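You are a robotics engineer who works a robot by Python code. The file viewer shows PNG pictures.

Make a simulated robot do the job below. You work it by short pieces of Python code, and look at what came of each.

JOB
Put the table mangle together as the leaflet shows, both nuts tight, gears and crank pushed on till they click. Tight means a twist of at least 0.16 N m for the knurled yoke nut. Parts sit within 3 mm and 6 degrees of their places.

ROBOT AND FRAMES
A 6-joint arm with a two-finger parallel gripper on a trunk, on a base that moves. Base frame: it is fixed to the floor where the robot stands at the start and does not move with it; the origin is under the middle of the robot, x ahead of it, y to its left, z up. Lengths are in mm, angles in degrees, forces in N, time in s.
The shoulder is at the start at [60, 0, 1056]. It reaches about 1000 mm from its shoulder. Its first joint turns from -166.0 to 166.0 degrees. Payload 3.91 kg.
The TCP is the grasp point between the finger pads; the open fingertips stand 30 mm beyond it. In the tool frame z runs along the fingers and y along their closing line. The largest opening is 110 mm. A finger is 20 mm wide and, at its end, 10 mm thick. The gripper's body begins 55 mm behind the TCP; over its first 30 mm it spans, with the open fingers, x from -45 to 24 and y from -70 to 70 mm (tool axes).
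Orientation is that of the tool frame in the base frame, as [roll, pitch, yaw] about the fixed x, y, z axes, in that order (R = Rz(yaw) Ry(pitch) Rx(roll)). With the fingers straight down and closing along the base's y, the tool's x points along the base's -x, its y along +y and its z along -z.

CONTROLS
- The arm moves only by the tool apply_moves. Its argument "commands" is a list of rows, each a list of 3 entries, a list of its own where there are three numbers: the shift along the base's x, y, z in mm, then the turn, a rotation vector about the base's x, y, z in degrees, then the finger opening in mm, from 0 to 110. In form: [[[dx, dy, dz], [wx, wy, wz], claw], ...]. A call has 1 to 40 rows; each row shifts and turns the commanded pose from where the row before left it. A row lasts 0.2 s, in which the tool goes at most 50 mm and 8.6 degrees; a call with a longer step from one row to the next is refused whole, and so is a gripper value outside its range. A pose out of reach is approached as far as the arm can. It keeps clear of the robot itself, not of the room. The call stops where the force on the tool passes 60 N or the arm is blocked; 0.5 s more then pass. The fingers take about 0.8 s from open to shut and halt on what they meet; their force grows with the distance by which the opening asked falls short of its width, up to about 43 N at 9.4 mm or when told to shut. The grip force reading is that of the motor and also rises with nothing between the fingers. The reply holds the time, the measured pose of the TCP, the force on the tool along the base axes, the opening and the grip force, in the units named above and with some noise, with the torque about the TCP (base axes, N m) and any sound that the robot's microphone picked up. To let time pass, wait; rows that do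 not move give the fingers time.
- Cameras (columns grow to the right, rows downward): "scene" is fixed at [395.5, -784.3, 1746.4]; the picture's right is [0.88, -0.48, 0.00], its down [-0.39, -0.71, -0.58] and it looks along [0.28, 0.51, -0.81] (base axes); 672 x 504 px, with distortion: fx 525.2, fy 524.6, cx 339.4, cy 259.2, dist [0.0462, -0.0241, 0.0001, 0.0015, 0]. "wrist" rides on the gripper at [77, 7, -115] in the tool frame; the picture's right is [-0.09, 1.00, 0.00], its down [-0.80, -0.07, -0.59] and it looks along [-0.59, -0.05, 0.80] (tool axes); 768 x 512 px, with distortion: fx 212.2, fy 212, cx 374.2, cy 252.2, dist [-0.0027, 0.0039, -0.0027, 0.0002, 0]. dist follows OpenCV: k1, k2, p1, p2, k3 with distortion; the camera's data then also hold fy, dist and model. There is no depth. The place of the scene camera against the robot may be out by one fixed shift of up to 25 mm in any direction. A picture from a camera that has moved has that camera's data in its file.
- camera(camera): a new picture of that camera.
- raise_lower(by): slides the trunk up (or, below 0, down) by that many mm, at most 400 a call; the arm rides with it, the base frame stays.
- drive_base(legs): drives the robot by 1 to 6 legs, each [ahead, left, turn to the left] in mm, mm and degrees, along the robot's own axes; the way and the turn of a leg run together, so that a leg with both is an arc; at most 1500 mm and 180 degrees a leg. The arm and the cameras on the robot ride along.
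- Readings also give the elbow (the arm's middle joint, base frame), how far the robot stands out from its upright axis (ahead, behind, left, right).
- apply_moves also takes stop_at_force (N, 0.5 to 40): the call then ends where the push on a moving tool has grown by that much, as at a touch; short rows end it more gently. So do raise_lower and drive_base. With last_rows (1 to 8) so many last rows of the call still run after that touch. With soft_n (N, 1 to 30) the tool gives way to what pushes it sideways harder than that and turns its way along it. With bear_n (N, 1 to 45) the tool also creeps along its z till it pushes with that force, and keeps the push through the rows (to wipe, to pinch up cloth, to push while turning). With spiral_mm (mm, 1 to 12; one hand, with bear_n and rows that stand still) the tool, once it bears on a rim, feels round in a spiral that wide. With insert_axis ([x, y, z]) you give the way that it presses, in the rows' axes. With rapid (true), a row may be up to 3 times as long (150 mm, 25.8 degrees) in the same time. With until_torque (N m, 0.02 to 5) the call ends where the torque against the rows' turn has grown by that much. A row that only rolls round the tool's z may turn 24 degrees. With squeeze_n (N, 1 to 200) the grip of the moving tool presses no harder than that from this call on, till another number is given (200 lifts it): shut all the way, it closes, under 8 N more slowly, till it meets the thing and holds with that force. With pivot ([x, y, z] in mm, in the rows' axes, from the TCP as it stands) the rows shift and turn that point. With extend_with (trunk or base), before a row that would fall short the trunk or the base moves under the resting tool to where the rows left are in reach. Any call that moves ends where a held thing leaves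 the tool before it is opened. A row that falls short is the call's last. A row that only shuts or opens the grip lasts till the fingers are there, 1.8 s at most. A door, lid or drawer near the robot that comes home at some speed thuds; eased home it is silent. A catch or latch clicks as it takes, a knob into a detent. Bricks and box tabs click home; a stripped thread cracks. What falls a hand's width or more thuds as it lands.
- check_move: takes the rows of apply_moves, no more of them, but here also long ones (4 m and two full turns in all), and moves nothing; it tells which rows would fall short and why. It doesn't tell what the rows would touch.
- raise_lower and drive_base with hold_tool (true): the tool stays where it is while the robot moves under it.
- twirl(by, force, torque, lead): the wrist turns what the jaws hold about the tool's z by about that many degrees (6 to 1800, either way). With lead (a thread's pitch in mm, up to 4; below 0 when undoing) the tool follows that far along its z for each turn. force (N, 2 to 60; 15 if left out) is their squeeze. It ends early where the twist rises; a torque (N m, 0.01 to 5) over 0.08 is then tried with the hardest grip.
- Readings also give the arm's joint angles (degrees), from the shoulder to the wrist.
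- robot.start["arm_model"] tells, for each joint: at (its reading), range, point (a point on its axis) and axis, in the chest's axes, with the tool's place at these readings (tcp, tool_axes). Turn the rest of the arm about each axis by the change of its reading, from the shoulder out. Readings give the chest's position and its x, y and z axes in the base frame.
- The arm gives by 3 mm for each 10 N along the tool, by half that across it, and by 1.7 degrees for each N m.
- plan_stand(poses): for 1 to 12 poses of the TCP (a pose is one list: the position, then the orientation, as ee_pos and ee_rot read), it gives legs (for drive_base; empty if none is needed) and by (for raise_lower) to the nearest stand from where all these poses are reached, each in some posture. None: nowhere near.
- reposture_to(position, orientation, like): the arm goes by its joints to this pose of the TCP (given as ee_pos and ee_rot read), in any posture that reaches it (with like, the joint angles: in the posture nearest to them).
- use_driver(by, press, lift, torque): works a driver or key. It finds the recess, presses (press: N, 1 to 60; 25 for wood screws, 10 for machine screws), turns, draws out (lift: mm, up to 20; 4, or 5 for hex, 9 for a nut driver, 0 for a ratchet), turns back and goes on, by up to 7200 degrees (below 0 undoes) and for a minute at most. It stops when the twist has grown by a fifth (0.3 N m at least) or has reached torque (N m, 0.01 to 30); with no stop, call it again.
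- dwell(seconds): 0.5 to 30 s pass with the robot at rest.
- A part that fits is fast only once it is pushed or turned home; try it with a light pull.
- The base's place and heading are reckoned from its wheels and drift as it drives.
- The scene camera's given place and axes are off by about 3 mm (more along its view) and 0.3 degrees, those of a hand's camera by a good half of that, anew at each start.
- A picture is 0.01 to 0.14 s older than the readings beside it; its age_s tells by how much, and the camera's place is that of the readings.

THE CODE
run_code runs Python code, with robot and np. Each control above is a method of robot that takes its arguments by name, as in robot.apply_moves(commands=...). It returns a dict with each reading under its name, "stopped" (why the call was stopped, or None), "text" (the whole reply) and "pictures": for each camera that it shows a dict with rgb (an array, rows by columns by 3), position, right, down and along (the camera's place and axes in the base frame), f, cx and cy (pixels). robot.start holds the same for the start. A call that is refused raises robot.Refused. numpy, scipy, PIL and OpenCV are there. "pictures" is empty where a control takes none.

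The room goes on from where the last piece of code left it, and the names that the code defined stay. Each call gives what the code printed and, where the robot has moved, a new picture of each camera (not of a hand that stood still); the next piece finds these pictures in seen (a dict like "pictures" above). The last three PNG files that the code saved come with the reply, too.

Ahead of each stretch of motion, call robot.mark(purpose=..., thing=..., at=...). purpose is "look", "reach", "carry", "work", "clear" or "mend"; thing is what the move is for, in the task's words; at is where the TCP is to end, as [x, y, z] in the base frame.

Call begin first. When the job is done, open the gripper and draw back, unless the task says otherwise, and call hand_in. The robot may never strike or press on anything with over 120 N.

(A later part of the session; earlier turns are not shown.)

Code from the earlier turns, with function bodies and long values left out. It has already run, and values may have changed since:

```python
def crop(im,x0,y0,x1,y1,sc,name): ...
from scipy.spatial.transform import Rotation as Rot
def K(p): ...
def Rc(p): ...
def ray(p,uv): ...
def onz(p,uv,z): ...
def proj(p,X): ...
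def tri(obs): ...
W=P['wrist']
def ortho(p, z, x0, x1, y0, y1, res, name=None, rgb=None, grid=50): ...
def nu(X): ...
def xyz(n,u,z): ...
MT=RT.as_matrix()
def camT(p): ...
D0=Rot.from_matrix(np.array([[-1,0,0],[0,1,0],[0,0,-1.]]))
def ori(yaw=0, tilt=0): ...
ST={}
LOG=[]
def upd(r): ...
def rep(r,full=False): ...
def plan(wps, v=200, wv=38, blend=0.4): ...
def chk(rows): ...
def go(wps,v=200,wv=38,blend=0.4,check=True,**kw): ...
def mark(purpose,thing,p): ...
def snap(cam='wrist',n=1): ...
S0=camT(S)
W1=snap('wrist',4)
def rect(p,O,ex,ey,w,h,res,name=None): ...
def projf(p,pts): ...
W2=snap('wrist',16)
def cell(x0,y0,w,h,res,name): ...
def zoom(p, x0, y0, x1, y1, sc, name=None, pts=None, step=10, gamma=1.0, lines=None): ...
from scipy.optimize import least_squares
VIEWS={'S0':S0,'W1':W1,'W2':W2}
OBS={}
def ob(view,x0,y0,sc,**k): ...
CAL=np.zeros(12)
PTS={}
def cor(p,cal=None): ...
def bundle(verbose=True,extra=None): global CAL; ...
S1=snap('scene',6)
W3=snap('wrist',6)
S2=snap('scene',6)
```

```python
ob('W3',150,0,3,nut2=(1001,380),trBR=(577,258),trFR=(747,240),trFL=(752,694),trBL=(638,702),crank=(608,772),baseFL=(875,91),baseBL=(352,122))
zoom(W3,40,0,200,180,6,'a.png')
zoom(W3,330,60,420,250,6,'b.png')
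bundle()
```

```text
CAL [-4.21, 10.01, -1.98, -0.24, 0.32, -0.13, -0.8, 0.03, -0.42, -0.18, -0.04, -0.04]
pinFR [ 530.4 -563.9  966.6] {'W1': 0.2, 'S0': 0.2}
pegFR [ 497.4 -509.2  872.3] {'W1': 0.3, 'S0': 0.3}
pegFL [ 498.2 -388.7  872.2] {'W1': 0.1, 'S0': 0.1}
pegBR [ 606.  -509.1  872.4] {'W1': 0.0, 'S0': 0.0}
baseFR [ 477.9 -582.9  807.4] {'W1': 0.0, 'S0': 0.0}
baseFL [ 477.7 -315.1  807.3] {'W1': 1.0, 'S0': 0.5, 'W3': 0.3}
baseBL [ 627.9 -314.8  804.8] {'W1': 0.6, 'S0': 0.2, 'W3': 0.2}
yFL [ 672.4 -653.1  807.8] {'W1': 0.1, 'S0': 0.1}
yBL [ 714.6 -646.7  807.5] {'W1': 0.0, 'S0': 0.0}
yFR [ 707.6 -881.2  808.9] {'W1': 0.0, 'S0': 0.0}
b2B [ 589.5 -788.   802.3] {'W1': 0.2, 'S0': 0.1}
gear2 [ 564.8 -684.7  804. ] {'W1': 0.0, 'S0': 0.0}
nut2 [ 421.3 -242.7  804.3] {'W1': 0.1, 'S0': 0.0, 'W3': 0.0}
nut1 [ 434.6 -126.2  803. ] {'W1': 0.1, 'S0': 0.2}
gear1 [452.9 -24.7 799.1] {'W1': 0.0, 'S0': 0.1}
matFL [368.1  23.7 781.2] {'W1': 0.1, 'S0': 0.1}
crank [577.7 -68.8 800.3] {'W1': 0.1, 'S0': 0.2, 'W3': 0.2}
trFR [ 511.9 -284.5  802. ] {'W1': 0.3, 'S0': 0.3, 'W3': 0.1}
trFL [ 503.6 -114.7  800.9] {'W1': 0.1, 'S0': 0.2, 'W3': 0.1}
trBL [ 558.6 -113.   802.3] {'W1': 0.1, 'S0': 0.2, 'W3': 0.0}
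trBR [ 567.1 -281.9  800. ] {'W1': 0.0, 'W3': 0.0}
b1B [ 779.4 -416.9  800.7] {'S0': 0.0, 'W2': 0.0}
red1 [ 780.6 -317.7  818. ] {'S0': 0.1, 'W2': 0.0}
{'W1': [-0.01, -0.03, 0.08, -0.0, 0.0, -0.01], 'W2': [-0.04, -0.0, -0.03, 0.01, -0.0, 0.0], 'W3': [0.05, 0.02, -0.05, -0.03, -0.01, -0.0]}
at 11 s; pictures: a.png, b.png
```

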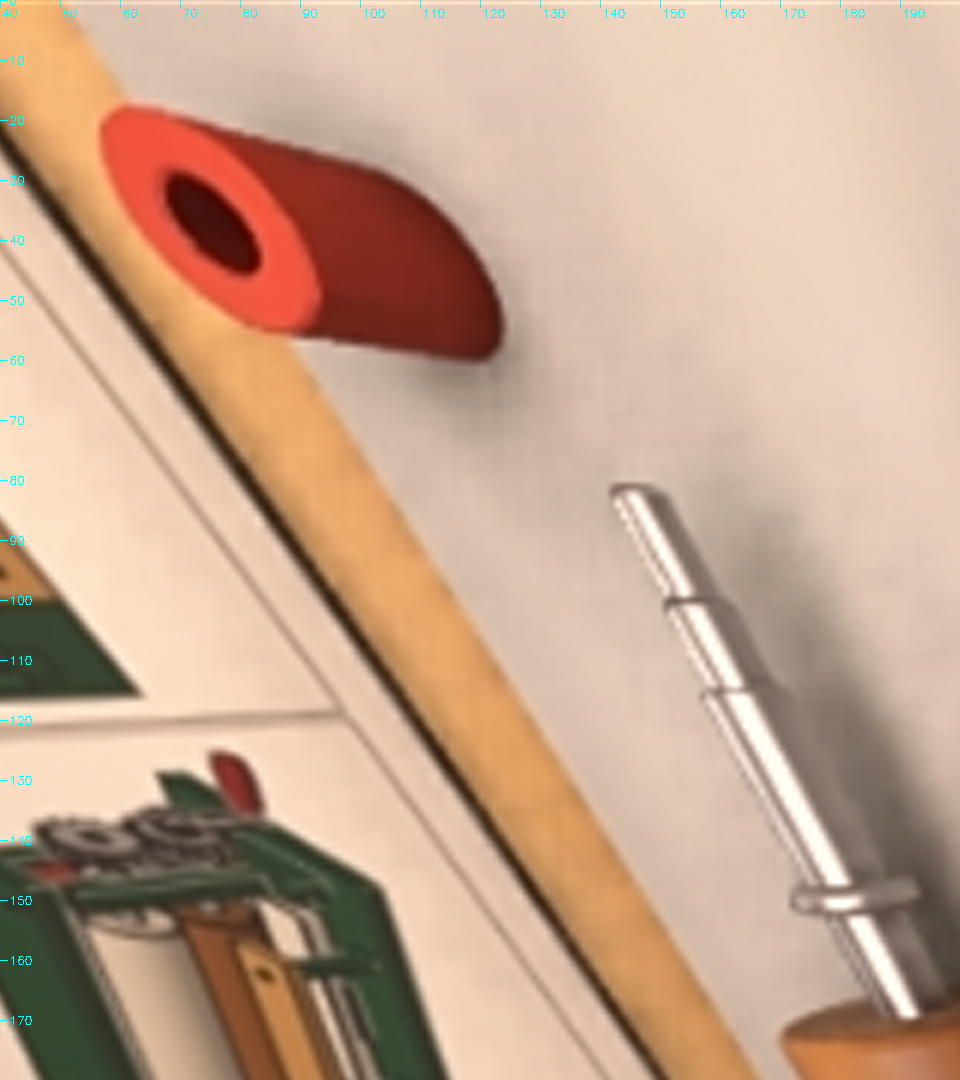

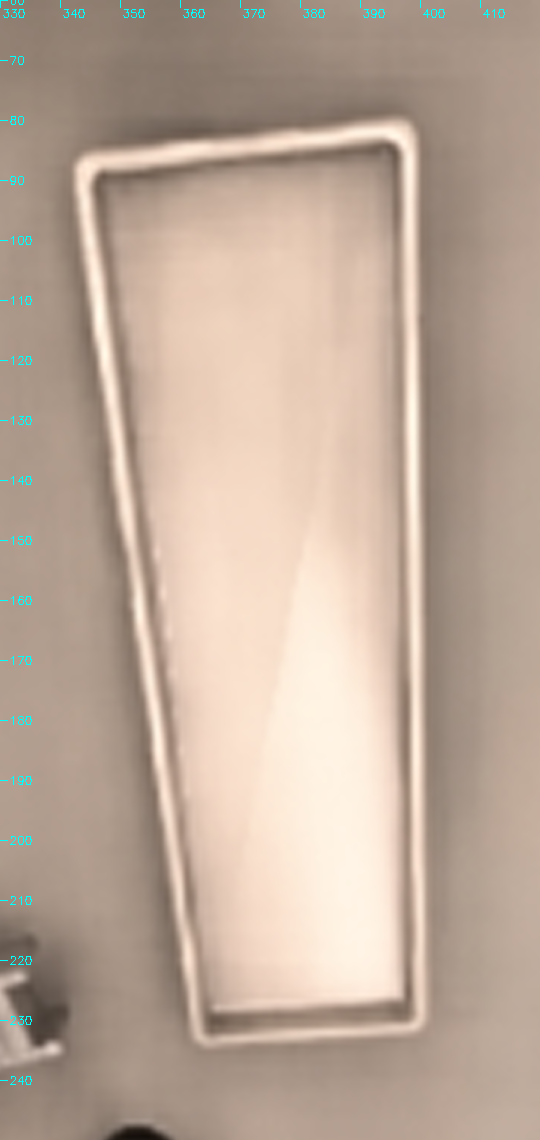

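```python
ob('W3',40,0,6,red1=(213,222))
EQ=[['gear1','gear2'],['nut1','nut2'],['b1B','b2B','b1F','b2F'],['yFL','yBL','yFR','yBR'],['pegFR','pegFL','pegBR','pegBL'],['trFR','trFL','trBL','trBR'],['red1','red2'],['pinFL','pinFR'],['studBL','studBR']]
def eqz(X):
    o=[]
    for g in EQ:
        z=[X[n][2] for n in g if n in X]
        if len(z)>1: o+=list((np.array(z)-np.mean(z))/0.2)
    return o
bundle(extra=eqz)
go([dict(p=(535.3,-188,865),R=ori(92.8,0),w=74)])
W4=snap('wrist',6);VIEWS['W4']=W4
zoom(W4,100,0,620,280,2.8,'a.png',step=20,pts=[PTS[k] for k in ('trFR','trFL','trBL','trBR','nut2','nut1','crank')])
```

```text
CAL [-5.38, 4.73, 1.07, -0.25, 0.21, 0.08, -1.17, 0.17, -0.74, -0.09, -0.02, 0.09]
pinFR [ 530.4 -566.2  964.5] {'W1': 0.2, 'S0': 0.2}
pegFR [ 497.1 -510.9  870.1] {'W1': 0.3, 'S0': 0.3}
pegFL [ 498.1 -389.8  870.1] {'W1': 0.1, 'S0': 0.2}
pegBR [ 606.2 -511.   870.1] {'W1': 0.1, 'S0': 0.1}
baseFR [ 477.2 -584.7  804.6] {'W1': 0.1, 'S0': 0.1}
baseFL [ 477.3 -315.8  805.8] {'W1': 1.1, 'S0': 0.5, 'W3': 0.3}
baseBL [ 628.7 -315.8  802.7] {'W1': 0.7, 'S0': 0.3, 'W3': 0.3}
yFL [ 672.6 -655.8  804.4] {'W1': 0.1, 'S0': 0.1}
yBL [ 714.9 -649.3  804.4] {'W1': 0.1, 'S0': 0.1}
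yFR [ 707.8 -885.5  804.4] {'W1': 0.2, 'S0': 0.1}
b2B [ 589.1 -791.4  798.3] {'W1': 0.3, 'S0': 0.1}
gear2 [ 564.4 -687.4  800.4] {'W1': 0.1, 'S0': 0.1}
nut2 [ 420.6 -242.7  802.9] {'W1': 0.0, 'S0': 0.1, 'W3': 0.0}
nut1 [ 434.1 -126.   802.9] {'W1': 0.1, 'S0': 0.2}
gear1 [452.2 -24.9 800.4] {'W1': 0.1, 'S0': 0.2}
matFL [367.7  24.4 781.5] {'W1': 0.1, 'S0': 0.2}
crank [578.3 -68.3 799. ] {'W1': 0.0, 'S0': 0.2, 'W3': 0.2}
trFR [ 511.8 -284.9  800. ] {'W1': 0.3, 'S0': 0.3, 'W3': 0.1}
trFL [ 503.7 -114.4  800. ] {'W1': 0.2, 'S0': 0.2, 'W3': 0.1}
trBL [ 559.3 -112.3  800. ] {'W1': 0.3, 'S0': 0.2, 'W3': 0.1}
trBR [ 567.1 -282.4  800. ] {'W1': 0.4, 'W3': 0.1}
b1B [ 779.9 -418.5  798.2] {'S0': 0.2, 'W2': 0.1}
red1 [ 781.4 -318.8  815.6] {'S0': 0.2, 'W2': 0.1, 'W3': 0.1}
{'W1': [0.01, -0.15, 0.1, -0.0, 0.03, 0.01], 'W2': [-0.06, 0.09, -0.09, 0.01, 0.01, 0.01], 'W3': [0.05, 0.06, -0.0, -0.02, -0.04, -0.01]}
t12.0 p [ 535.7 -189.9  864. ] rpy [ 0.1 -0.  92.8] F [ 0.8 -0.1 -0.5] M [0.02, 0.0, -0.01] w 74.0 g 0.1 stop None
    joints allow a turn about the tool's z of: [220.0, -120.0]
at 12 s; pictures: scene, wrist, a.png
```

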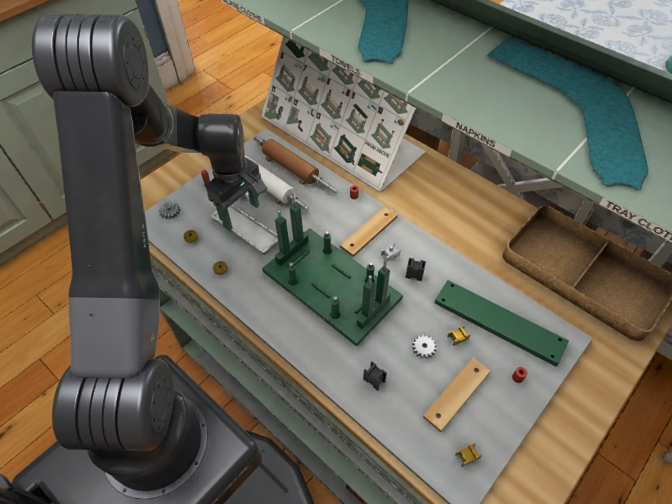

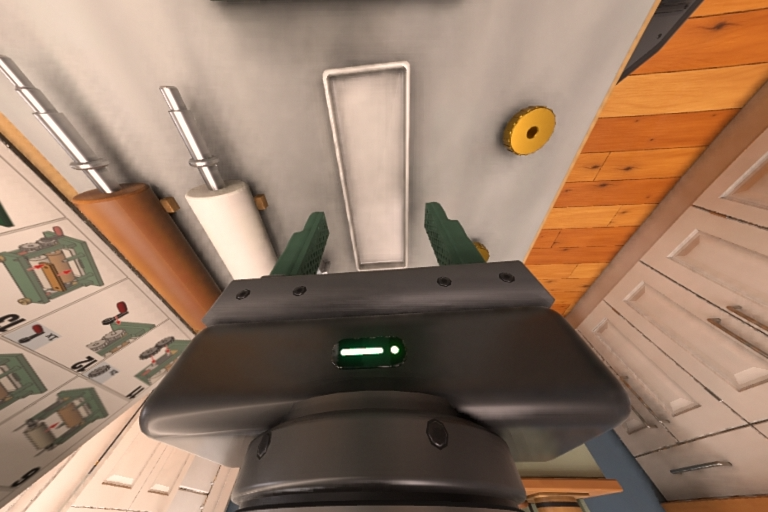

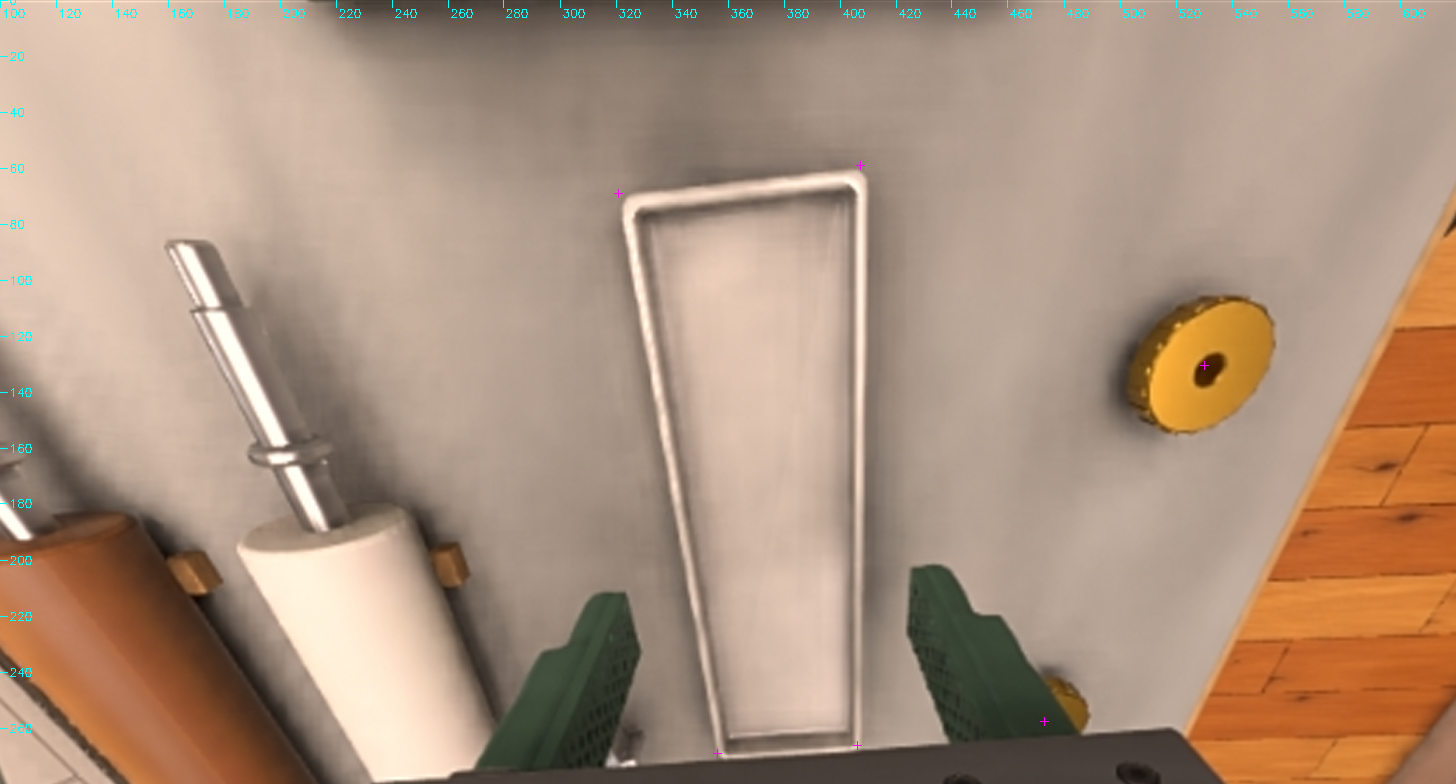

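```python
def toolpose(p):
    # tool pose from a (raw) wrist picture
    Rm=Rc(p).T; U_,_,V_=np.linalg.svd(Rm); Rm=U_@V_
    Rt=Rm@HE_R.T; return p['position']-Rt@HE_t, Rt
Rt0=Rot.from_euler('xyz',robot.start['ee_rot'],degrees=True).as_matrix()
HE_R=Rt0.T@Rc(W).T; HE_t=Rt0.T@(W['position']-np.array(robot.start['ee_pos']))
print(np.round(HE_R,4).tolist(),np.round(HE_t,2).tolist())
rr=ST['r']; pw=camT(rr['pictures']['wrist'])
print(np.round(ST['R'].as_matrix().T@(pw['position']-ST['p']),2).tolist(), np.round(ST['R'].as_matrix().T@Rc(pw).T,4).tolist())
print(pw['position'],W4['position'], toolpose(W4)[0])
ob('W4',100,0,2.8,nut2=(1210,370),trBR=(620,197),trFR=(867,169))
bundle(extra=eqz)
def tips(p,w):
    t,R=toolpose(p); return [t+R@np.array([x,s*y,30]) for x in(-10,10) for s in(-1,1) for y in (w/2,w/2+10)]
zoom(cor(W4),290,190,470,275,8,'a.png',pts=tips(W4,74))
```

```text
[[-0.0878, -0.8008, -0.5924], [0.9961, -0.0708, -0.0518], [-0.0004, -0.5946, 0.804]] [75.1, 7.0, -115.54]
Traceback (most recent call last):
  File "code15", line 9, in <module>
    rr=ST['r']; pw=camT(rr['pictures']['wrist'])
                        ~~~~~~~~~~~~~~^^^^^^^^^
KeyError: 'wrist'
at 12 s; pictures: none, as the robot has not moved
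```

```python
print(np.round(ST['R'].as_matrix().T@(W4['position']-ST['p']),2).tolist(), np.round(ST['R'].as_matrix().T@Rc(W4).T,4).tolist())
print(camT(seen['wrist'])['position'],W4['position'])
HE_t=np.array([77,7,-115.])
for v,pp in (('W1',nu([431.5,1.1,1078.7])),('W2',(759.8,-142.3,1012.5)),('W3',(536.8,-196.7,950.1)),('W4',(535.7,-189.9,864.0))): print(v,toolpose(VIEWS[v])[0],pp)
ob('W4',100,0,2.8,nut2=(1210,370),trBR=(620,197),trFR=(867,169))
bundle(extra=eqz)
def tips(p,w):
    t,R=toolpose(p); return [t+R@np.array([x,s*y,30]) for x in(-10,10) for s in(-1,1) for y in (w/2,w/2+10)]
zoom(cor(W4),290,190,470,275,8,'a.png',pts=tips(W4,74))
```

```text
[77.61, 6.52, -116.29] [[-0.0861, -0.8019, -0.5913], [0.9963, -0.0683, -0.0525], [0.0018, -0.5937, 0.8047]]
[ 533.2 -267.7  980.3] [ 533.2 -267.7  980.3]
W1 [ 407.5 -143.4 1079.8] [ 407.1 -143.  1078.7]
W2 [ 760.3 -141.8 1014. ] (759.8, -142.3, 1012.5)
W3 [ 537.7 -197.8  949.4] (536.8, -196.7, 950.1)
W4 [ 536.4 -190.6  865.2] (535.7, -189.9, 864.0)
CAL [-2.94, 9.33, -1.09, -0.25, 0.21, 0.05, -1.04, 0.9, -1.1, -0.16, 0.01, 0.06]
pinFR [ 530.3 -563.4  966.8] {'W1': 0.1, 'S0': 0.1}
pegFR [ 497.2 -508.3  872.9] {'W1': 0.4, 'S0': 0.3}
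pegFL [ 498.1 -388.   872.9] {'W1': 0.1, 'S0': 0.2}
pegBR [ 605.7 -508.5  872.9] {'W1': 0.1, 'S0': 0.0}
baseFR [ 477.6 -581.8  807.7] {'W1': 0.1, 'S0': 0.1}
baseFL [ 477.6 -314.4  808.8] {'W1': 1.1, 'S0': 0.4, 'W3': 0.3}
baseBL [ 627.9 -314.3  806. ] {'W1': 0.7, 'S0': 0.3, 'W3': 0.3}
yFL [ 671.9 -652.4  807.7] {'W1': 0.1, 'S0': 0.0}
yBL [ 713.9 -646.   807.7] {'W1': 0.1, 'S0': 0.1}
yFR [ 707.  -880.7  807.7] {'W1': 0.2, 'S0': 0.1}
b2B [ 589.  -787.3  801.3] {'W1': 0.3, 'S0': 0.2}
gear2 [ 564.4 -683.8  803.6] {'W1': 0.1, 'S0': 0.1}
nut2 [ 421.2 -241.7  806.2] {'W1': 0.1, 'S0': 0.1, 'W3': 0.2, 'W4': 0.2}
nut1 [ 434.4 -125.8  806.2] {'W1': 0.1, 'S0': 0.2}
gear1 [452.4 -25.3 803.6] {'W1': 0.1, 'S0': 0.2}
matFL [368.4  23.5 784.9] {'W1': 0.1, 'S0': 0.2}
crank [577.8 -68.4 802.2] {'W1': 0.1, 'S0': 0.2, 'W3': 0.2}
trFR [ 511.6 -283.8  803.4] {'W1': 0.4, 'S0': 0.2, 'W3': 0.3, 'W4': 0.2}
trFL [ 503.7 -114.3  803.3] {'W1': 0.2, 'S0': 0.2, 'W3': 0.2}
trBL [ 558.9 -112.2  803.4] {'W1': 0.3, 'S0': 0.2, 'W3': 0.1}
trBR [ 567.1 -281.2  803.3] {'W1': 0.6, 'W3': 0.3, 'W4': 0.3}
b1B [ 778.5 -416.2  801.3] {'S0': 0.2, 'W2': 0.1}
red1 [ 779.9 -317.3  818.4] {'S0': 0.2, 'W2': 0.2, 'W3': 0.2}
{'W1': [0.12, -0.14, 0.07, -0.01, 0.04, 0.03], 'W2': [-0.14, 0.06, -0.12, 0.02, -0.0, 0.0], 'W3': [0.03, 0.33, 0.6, -0.06, -0.05, 0.0], 'W4': [-0.01, -0.25, -0.52, 0.02, 0.01, -0.03]}
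at 12 s; pictures: a.png
```

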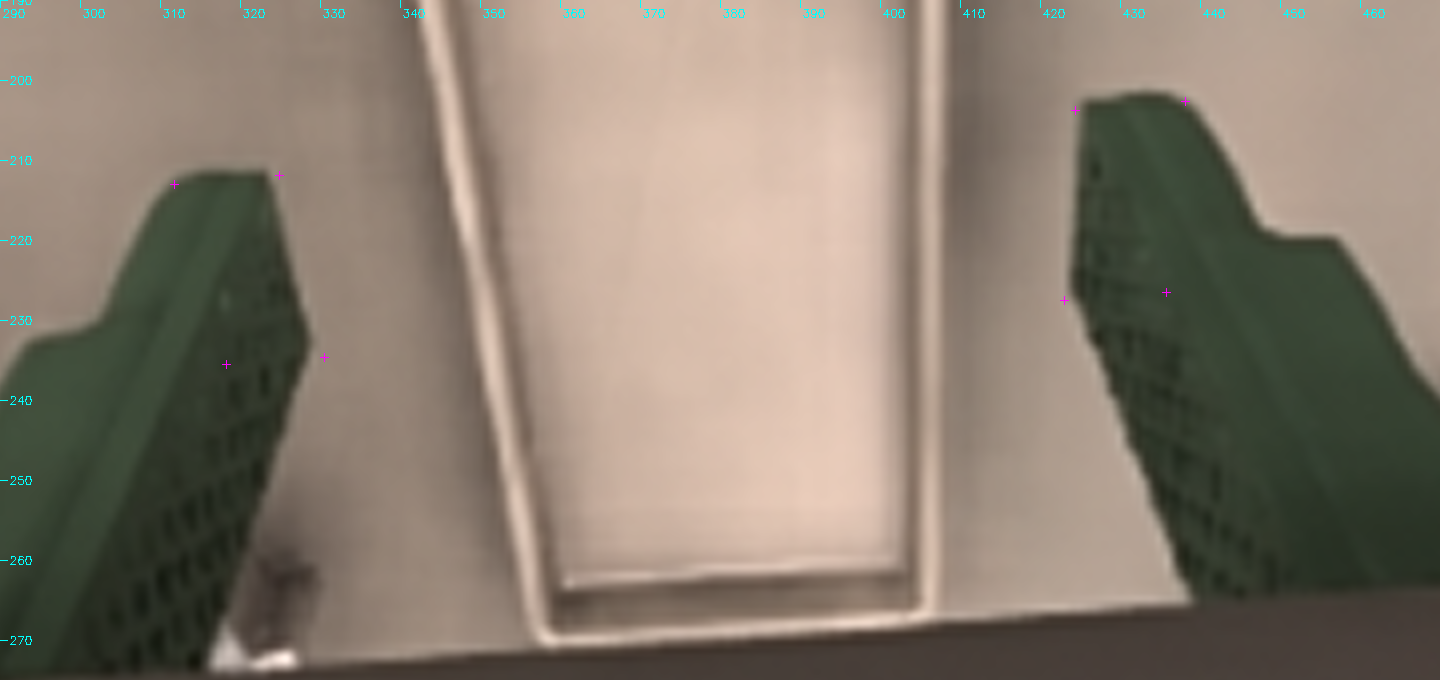

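```python
np.set_printoptions(precision=2,suppress=True)
for i in range(4):
    r=upd(robot.dwell(seconds=0.5)); p=snap('wrist'); t,R=toolpose(p)
    print(r['t'],ST['p'],t,(ST['R']*D0.inv()).as_euler('xyz',degrees=True),(Rot.from_matrix(R)*D0.inv()).as_euler('xyz',degrees=True),r['joint angles'],r['chest position'],float(np.abs(p['rgb'].astype(float)-W4['rgb']).mean()))
```

```text
12.5 [ 535.32 -189.89  864.5 ] [ 535.97 -190.58  865.71] [ 0.1 -0.  92.8] [-0.03  0.07 92.88] [-40.2, 50.7, 0.0, 85.9, 0.0, 43.3, -52.7] [197.1, -429.5, 1056.5] 2.688259548611111
13.0 [ 535.4  -190.55  864.7 ] [ 536.01 -191.17  865.02] [ 0.1 -0.  92.8] [ 0.06  0.05 92.88] [-40.2, 50.7, 0.0, 85.9, 0.0, 43.3, -52.7] [197.1, -429.5, 1056.5] 6.019339667426215
13.5 [ 535.4  -190.55  864.7 ] [ 536.01 -191.17  865.02] [ 0.1 -0.  92.8] [ 0.06  0.05 92.88] [-40.2, 50.7, 0.0, 85.9, 0.0, 43.3, -52.7] [197.1, -429.5, 1056.5] 6.771603902180989
14.0 [ 535.4  -190.55  864.7 ] [ 536.01 -191.17  865.02] [ 0.1 -0.  92.8] [ 0.06  0.05 92.88] [-40.2, 50.7, 0.0, 85.9, 0.0, 43.3, -52.7] [197.1, -429.5, 1056.5] 4.86753167046441
at 14 s; pictures: scene, wrist
```

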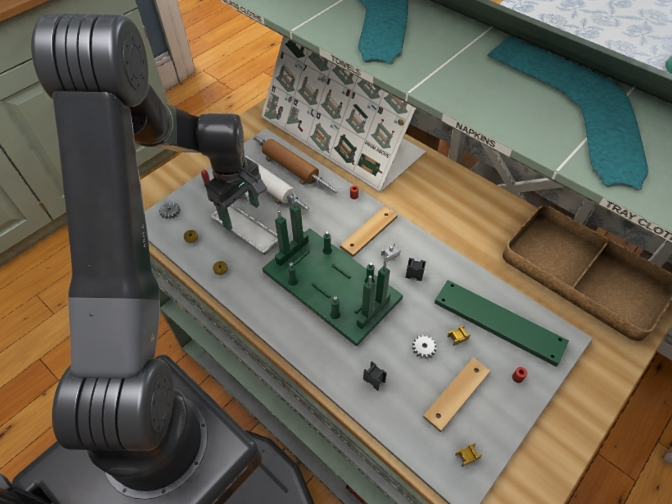

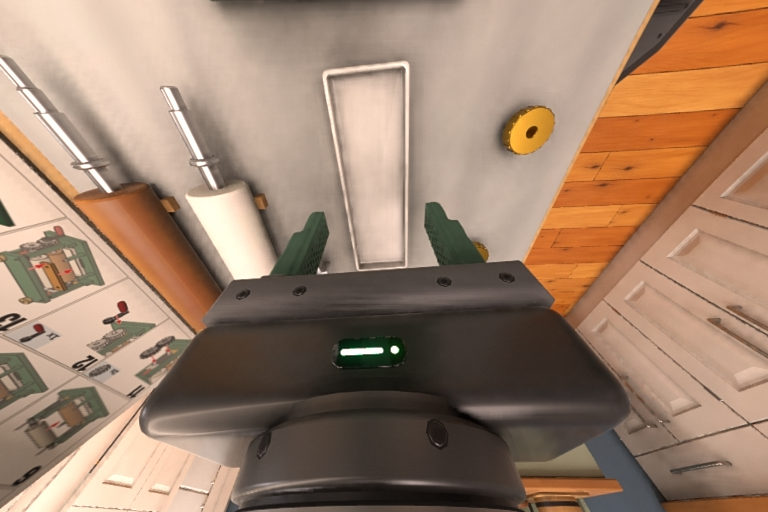

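```python
np.set_printoptions(precision=1,suppress=True)
ST['cp']=np.array([535.5,-189.9,864.7]);ST['cR']=ori(92.8)
def plan(wps,v=200,wv=38,blend=0.4):
    p=ST['cp'].copy();R=ST['cR'];w=ST['cw'];T=[0];Ps=[p];Rs=[R];Ws=[w]
    for q in wps:
        p2=np.array(q.get('p',p),float)+np.array(q.get('d',(0,0,0)),float);R2=q.get('R',R);w2=q.get('w',w)
        dt=max(np.linalg.norm(p2-p)/q.get('v',v),np.degrees((R2*R.inv()).magnitude())/q.get('wv',wv),q.get('t',0.02))
        T.append(T[-1]+dt);Ps.append(p2);Rs.append(R2);Ws.append(w2);p,R,w=p2,R2,w2
    T=np.array(T);Ps=np.array(Ps)
    from scipy.spatial.transform import Slerp
    sl=Slerp(T,Rot.concatenate(Rs))
    n=max(1,int(np.ceil((T[-1]+blend)/0.2-1e-6))); k=(T[-1]+blend)/(n*0.2)
    out=[]
    for i in range(1,n+1):
        ts=np.clip(i*0.2*k-np.linspace(0,blend,21),0,T[-1])
        out.append((np.array([np.interp(ts,T,Ps[:,j]).mean() for j in range(3)]),sl(ts).mean(),float(np.interp(ts,T,Ws).mean())))
    rows=[];p=ST['cp'];R=ST['cR']
    for p2,R2,w2 in out:
        rows.append([(MT@(p2-p)).tolist(),(MT@(R2*R.inv()).as_rotvec(degrees=True)).tolist(),float(np.clip(w2,0,110))]);p,R=p2,R2
    return rows
def run(rows,sync=False,quiet=False,**kw):
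    r=robot.apply_moves(commands=rows,**kw)
    for a,b,w in rows:
        ST['cp']=ST['cp']+MT.T@np.array(a);ST['cR']=Rot.from_rotvec(MT.T@np.array(b),degrees=True)*ST['cR']
    ST['cw']=rows[-1][2]; upd(r)
    e=ST['p']-ST['cp']; er=(ST['R']*ST['cR'].inv()).as_rotvec(degrees=True)
    LOG.append((r['t'],ST['cp'].copy(),ST['p'].copy(),ST['F'].copy()))
    rep(r); print('    meas-cmd',e,er)
    if sync or r['stopped'] or np.linalg.norm(e)>4 or any(k in kw for k in('bear_n','soft_n','spiral_mm')):
        ST['cp']=ST['p'].copy();ST['cR']=ST['R']
    elif np.linalg.norm(ST['F']-ST.get('F0',0))<4:
        ST['cp']=ST['cp']+0.35*e; ST['cR']=Rot.from_rotvec(0.35*er,degrees=True)*ST['cR']
    return r
def rep(r,full=False):
    upd(r)
    e=(ST['R']*D0.inv()).as_euler('xyz',degrees=True)
    print('t%.1f'%r['t'],'p',ST['p'],'rpy',e,'F',ST['F'],'M',np.round(ST['M'],2).tolist(),'w',r['width'],'g',r['grasp_force'],'stop',r['stopped'])
    known=('t:','ee_pos','ee_rot','wrist_force','moment','width','grasp_force','joint angles','elbow','trunk travel','robot x','stands out','chest','joints allow')
    for l in r['text'].split('\n'):
        if full or not l.startswith(known): print('   ',l)
    return r
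def go(wps,v=200,wv=38,blend=0.4,check=True,**kw):
    rows=plan(wps,v,wv,blend)
    if check:
        c=robot.check_move(commands=rows[:40])
        if 'every row is in reach' not in c['text']: print('CHECK',c['text']); raise RuntimeError('unreach')
    while rows:
        r=run(rows[:40],**kw); rows=rows[40:]
        if r['stopped']: break
    return r
Z3=[0.,0.,0.]
def grip(w=0,n=20): return run([[Z3,Z3,float(w)]],squeeze_n=n)
go([dict(p=(535.0,-189.9,825),v=80,w=70)])
grip(0,20)
W5=snap('wrist',4)
zoom(cor(W5),220,0,540,280,4,'a.png',step=20)
```

```text
t15.3 p [ 533.2 -188.7  825.1] rpy [-0.2 -0.2 92.4] F [1.2 0.2 0.1] M [-0.0, -0.01, 0.01] w 70.0 g 0.0 stop None
    meas-cmd [-1.8  1.2  0.1] [ 0.2 -0.2 -0.4]
t16.9 p [ 533.2 -188.5  825.4] rpy [ 0.1  0.  92.5] F [ 0.1 -0.5  0.2] M [0.02, -0.05, -0.01] w 55.6 g 17.0 stop None
    mean force: [0.03, 0.11, -0.05]
    meas-cmd [-1.2  1.   0.4] [-0.1  0.2 -0.2]
at 17 s; pictures: scene, wrist, a.png
```

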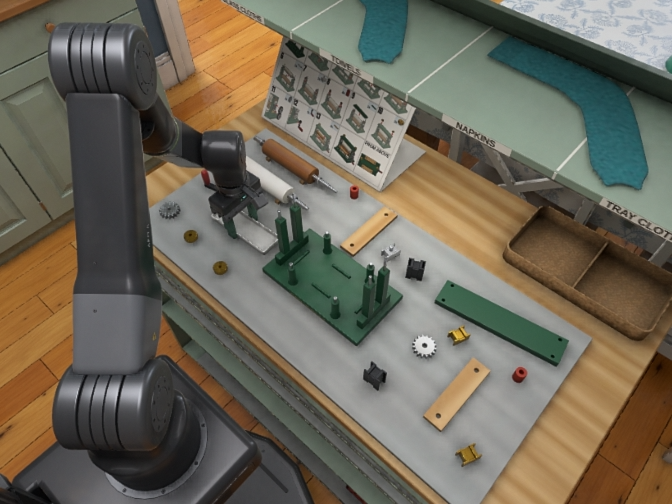

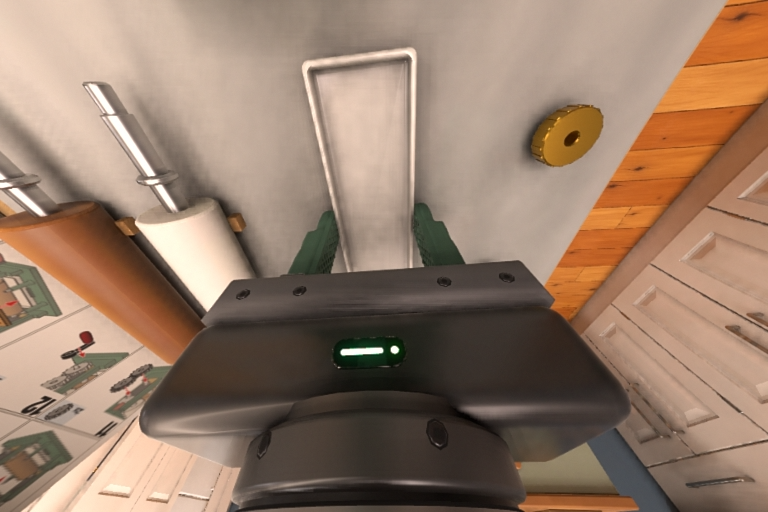

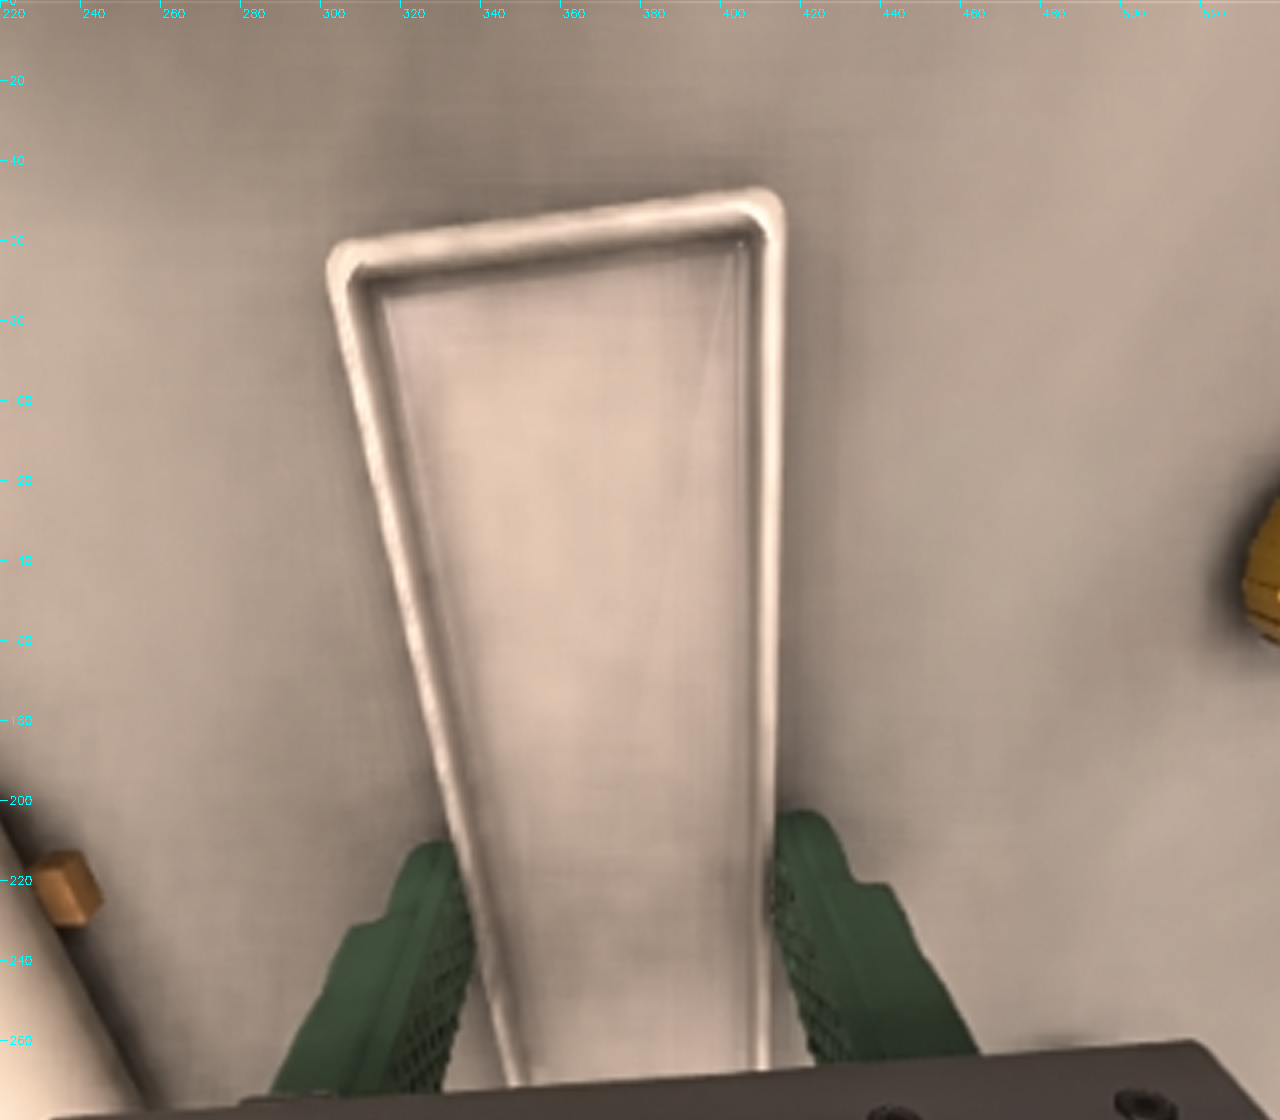

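```python
VIEWS['W5']=W5
zoom(W5,520,90,620,180,8,'b.png')
mark('carry','drip tray',(552,-440,840))
go([dict(p=(535,-190,900)),dict(p=(540,-200,1040),R=ori(92)),dict(p=(552,-440,1045),R=ori(90)),dict(p=(552,-440,1010),v=120)])
W6=snap('wrist',6);VIEWS['W6']=W6
zoom(cor(W6),190,0,560,280,4,'a.png',step=20,pts=[PTS[k] for k in PTS])
```

```text
t20.9 p [ 553.  -440.4 1011.7] rpy [ 0.1  0.2 90.2] F [ 0.9 -0.4 -1.5] M [0.03, -0.0, -0.01] w 55.5 g 17.3 stop None
    meas-cmd [ 1.  -0.4  1.7] [-0.2  0.1  0.2]
at 21 s; pictures: scene, wrist, b.png, a.png
```

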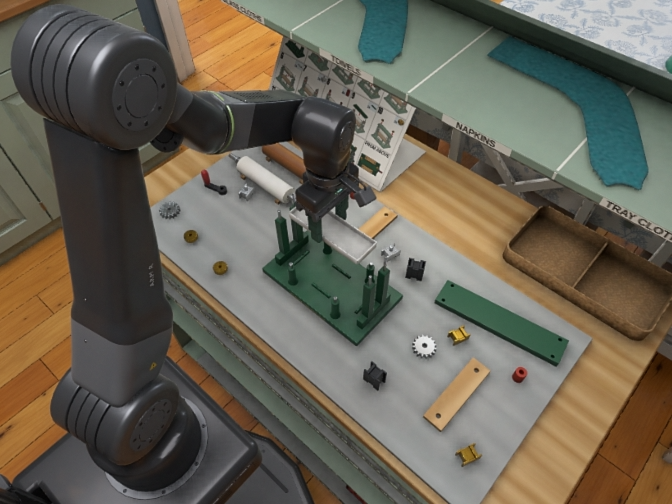

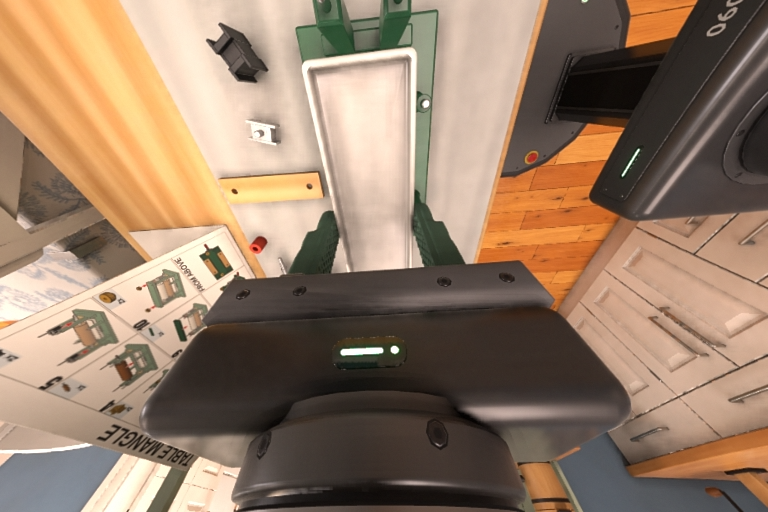

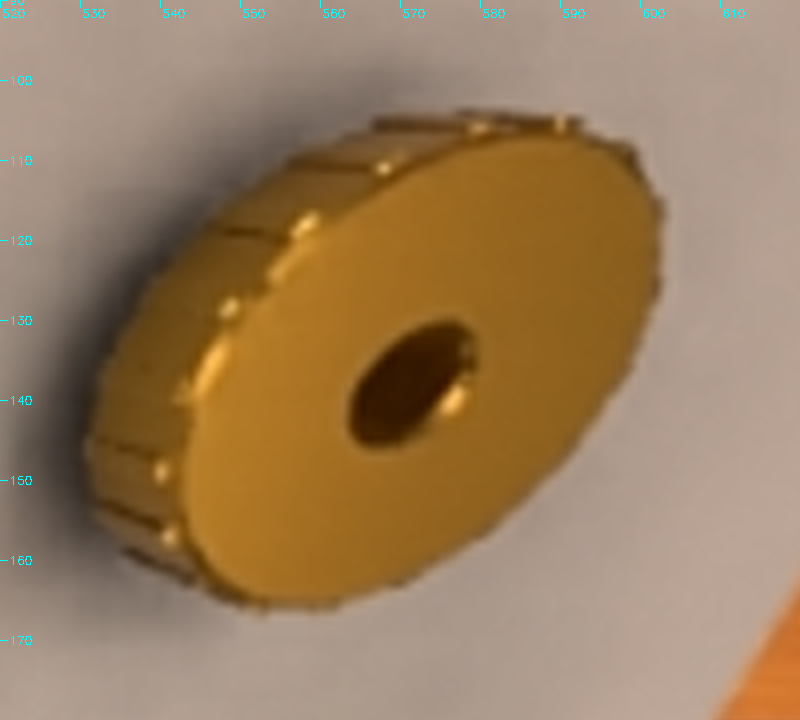

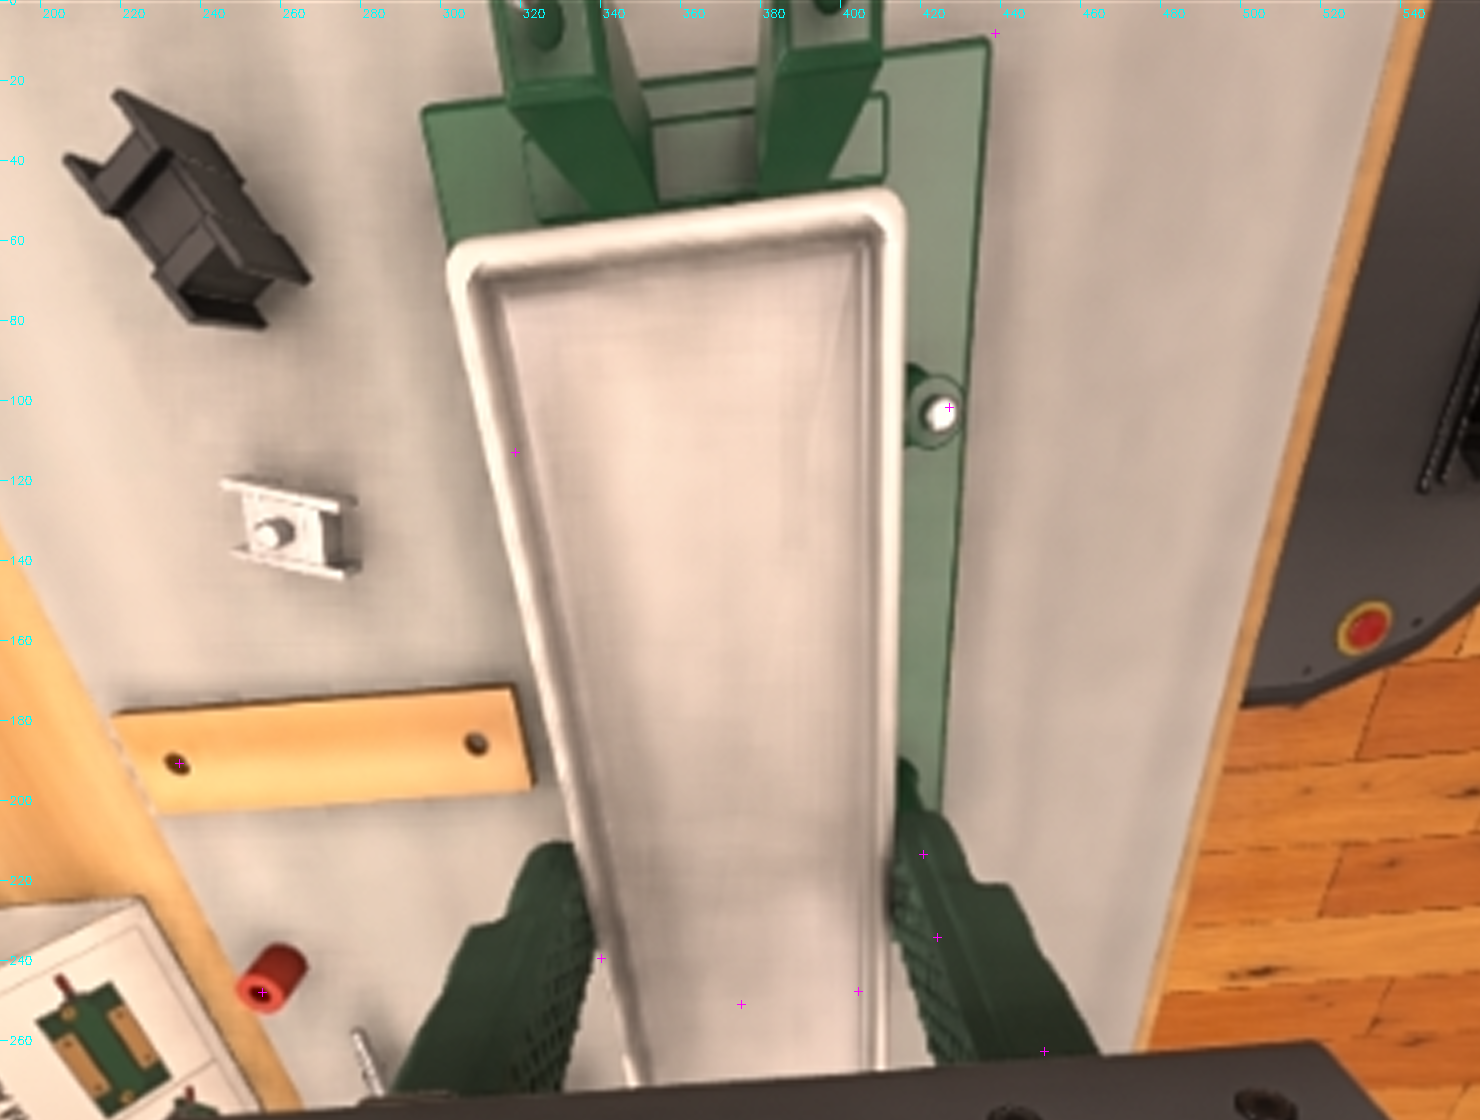

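```python
ob('W6',190,0,4,pegFR=(941,414),baseFR=(990,37),baseBR=(421,106),b1B=(177,764),b1F=(477,744),red1=(260,993),cap2=(268,535))
ob('S0',255,190,8,cap2=(1085,452))
ob('W5',520,90,8,nut2=(414,386))
OBS['baseFL'].pop('W3');OBS['baseBL'].pop('W3')
EQ.append(['baseFL','baseFR','baseBL','baseBR'])
bundle(extra=eqz)
Sc=cor(S0)
zb=np.mean([PTS[k][2] for k in EQ[-1]])
for n,uv in dict(ribF1=(452,750),ribF2=(595,848),ribB1=(620,596),ribB2=(757,692),ribL1=(425,485),ribR1=(800,972)).items(): print(n,onz(Sc,(255+uv[0]/8,190+uv[1]/8),zb+3))
print(np.mean([PTS[k] for k in EQ[-1]],0))
# tray end in the tool frame
c5=cor(W5);t,R=toolpose(W5)
for z in (800,802,804):
    a=onz(c5,(220+322/4,243/4),z);b=onz(c5,(220+786/4,185/4),z);print(z,R.T@(a-t),R.T@(b-t),np.linalg.norm(a-b))
```

```text
CAL [-0.87, 9.9, -1.18, -0.28, 0.14, -0.01, -0.76, 1.18, -1.24, -0.16, 0.06, -0.0]
pinFR [ 530.9 -562.4  967.2] {'W1': 0.1, 'S0': 0.1}
pegFR [ 498.1 -507.2  873.4] {'W1': 0.6, 'S0': 0.2, 'W6': 0.3}
pegFL [ 498.5 -387.2  873.4] {'W1': 0.1, 'S0': 0.2}
pegBR [ 606.1 -507.4  873.4] {'W1': 0.1, 'S0': 0.1}
baseFR [ 478.1 -581.3  807.7] {'W1': 0.3, 'S0': 0.3, 'W6': 0.2}
baseFL [ 479.1 -313.   807.6] {'W1': 0.1, 'S0': 0.2}
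baseBL [ 626.3 -313.8  807.6] {'W1': 0.2, 'S0': 0.2}
yFL [ 672.4 -651.1  808.2] {'W1': 0.1, 'S0': 0.0}
yBL [ 714.4 -644.6  808.2] {'W1': 0.1, 'S0': 0.1}
yFR [ 707.9 -879.1  808.3] {'W1': 0.2, 'S0': 0.1}
b2B [ 589.8 -785.9  802.1] {'W1': 0.3, 'S0': 0.1}
gear2 [ 565.1 -682.6  804.2] {'W1': 0.1, 'S0': 0.0}
nut2 [ 421.1 -241.3  807.3] {'W1': 0.1, 'S0': 0.1, 'W3': 0.3, 'W4': 0.1, 'W5': 0.1}
nut1 [ 434.3 -125.5  807.2] {'W1': 0.2, 'S0': 0.2}
gear1 [452.2 -25.  804.2] {'W1': 0.1, 'S0': 0.2}
matFL [368.1  23.5 785.8] {'W1': 0.2, 'S0': 0.3}
crank [577.4 -68.  803.1] {'W1': 0.1, 'S0': 0.2, 'W3': 0.1}
trFR [ 511.4 -283.3  804.3] {'W1': 0.4, 'S0': 0.2, 'W3': 0.3, 'W4': 0.2}
trFL [ 503.4 -114.   804.2] {'W1': 0.2, 'S0': 0.2, 'W3': 0.2}
trBL [ 558.5 -111.8  804.3] {'W1': 0.2, 'S0': 0.2, 'W3': 0.1}
trBR [ 566.8 -280.7  804.2] {'W1': 0.6, 'W3': 0.2, 'W4': 0.2}
baseBR [ 625.8 -581.9  807.6] {'S0': 0.3, 'W6': 0.1}
b1F [ 658.2 -413.6  802.1] {'S0': 0.0, 'W6': 0.0}
b1B [ 778.4 -415.4  802. ] {'S0': 0.1, 'W2': 0.1, 'W6': 0.1}
red1 [ 779.5 -316.5  819.3] {'S0': 0.2, 'W2': 0.2, 'W3': 0.1, 'W6': 0.1}
cap2 [ 699.2 -491.3  823.2] {'W6': 0.1, 'S0': 0.2}
{'W1': [0.18, -0.21, -0.09, 0.0, 0.04, 0.02], 'W2': [-0.15, 0.11, -0.19, 0.03, 0.0, 0.02], 'W3': [0.1, 0.57, 1.04, -0.08, -0.06, 0.0], 'W4': [0.05, 0.01, -0.3, -0.0, 0.01, -0.02], 'W5': [0.13, -0.29, -0.16, 0.02, -0.01, -0.02], 'W6': [-0.32, -0.14, 0.01, 0.0, 0.03, 0.0]}
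ribF1 [ 518.8 -422.5  810.6]
ribF2 [ 521.6 -470.9  810.6]
ribB1 [ 585.  -422.5  810.6]
ribB2 [ 586.2 -470.5  810.6]
ribL1 [ 576.9 -357.4  810.6]
ribR1 [ 529.  -534.6  810.6]
[ 552.3 -447.5  807.6]
800 [ 93.3 -29.3  26.1] [93.5 28.3 26.1] 57.60517985204916
802 [ 93.1 -28.8  24.1] [93.3 27.9 24.1] 56.797483018386544
804 [ 92.9 -28.4  22.1] [93.1 27.6 22.1] 55.98978618472393
at 21 s; pictures: none, as the robot has not moved
```

```python
go([dict(p=(552.0,-439.4,850),R=ori(89.8),v=150)])
W7=snap('wrist',6);VIEWS['W7']=W7
zoom(cor(W7),190,0,560,280,4,'a.png',step=20,pts=[PTS[k] for k in PTS if k[:2]!='tr'])
```

```text
t23.0 p [ 553.6 -439.9  848.6] rpy [-0.2 -0.1 89.7] F [-0.6  0.3 -0.5] M [-0.0, -0.01, 0.04] w 55.5 g 17.2 stop None
    meas-cmd [ 1.6 -0.5 -1.4] [ 0.1 -0.2 -0.1]
at 23 s; pictures: scene, wrist, a.png
```

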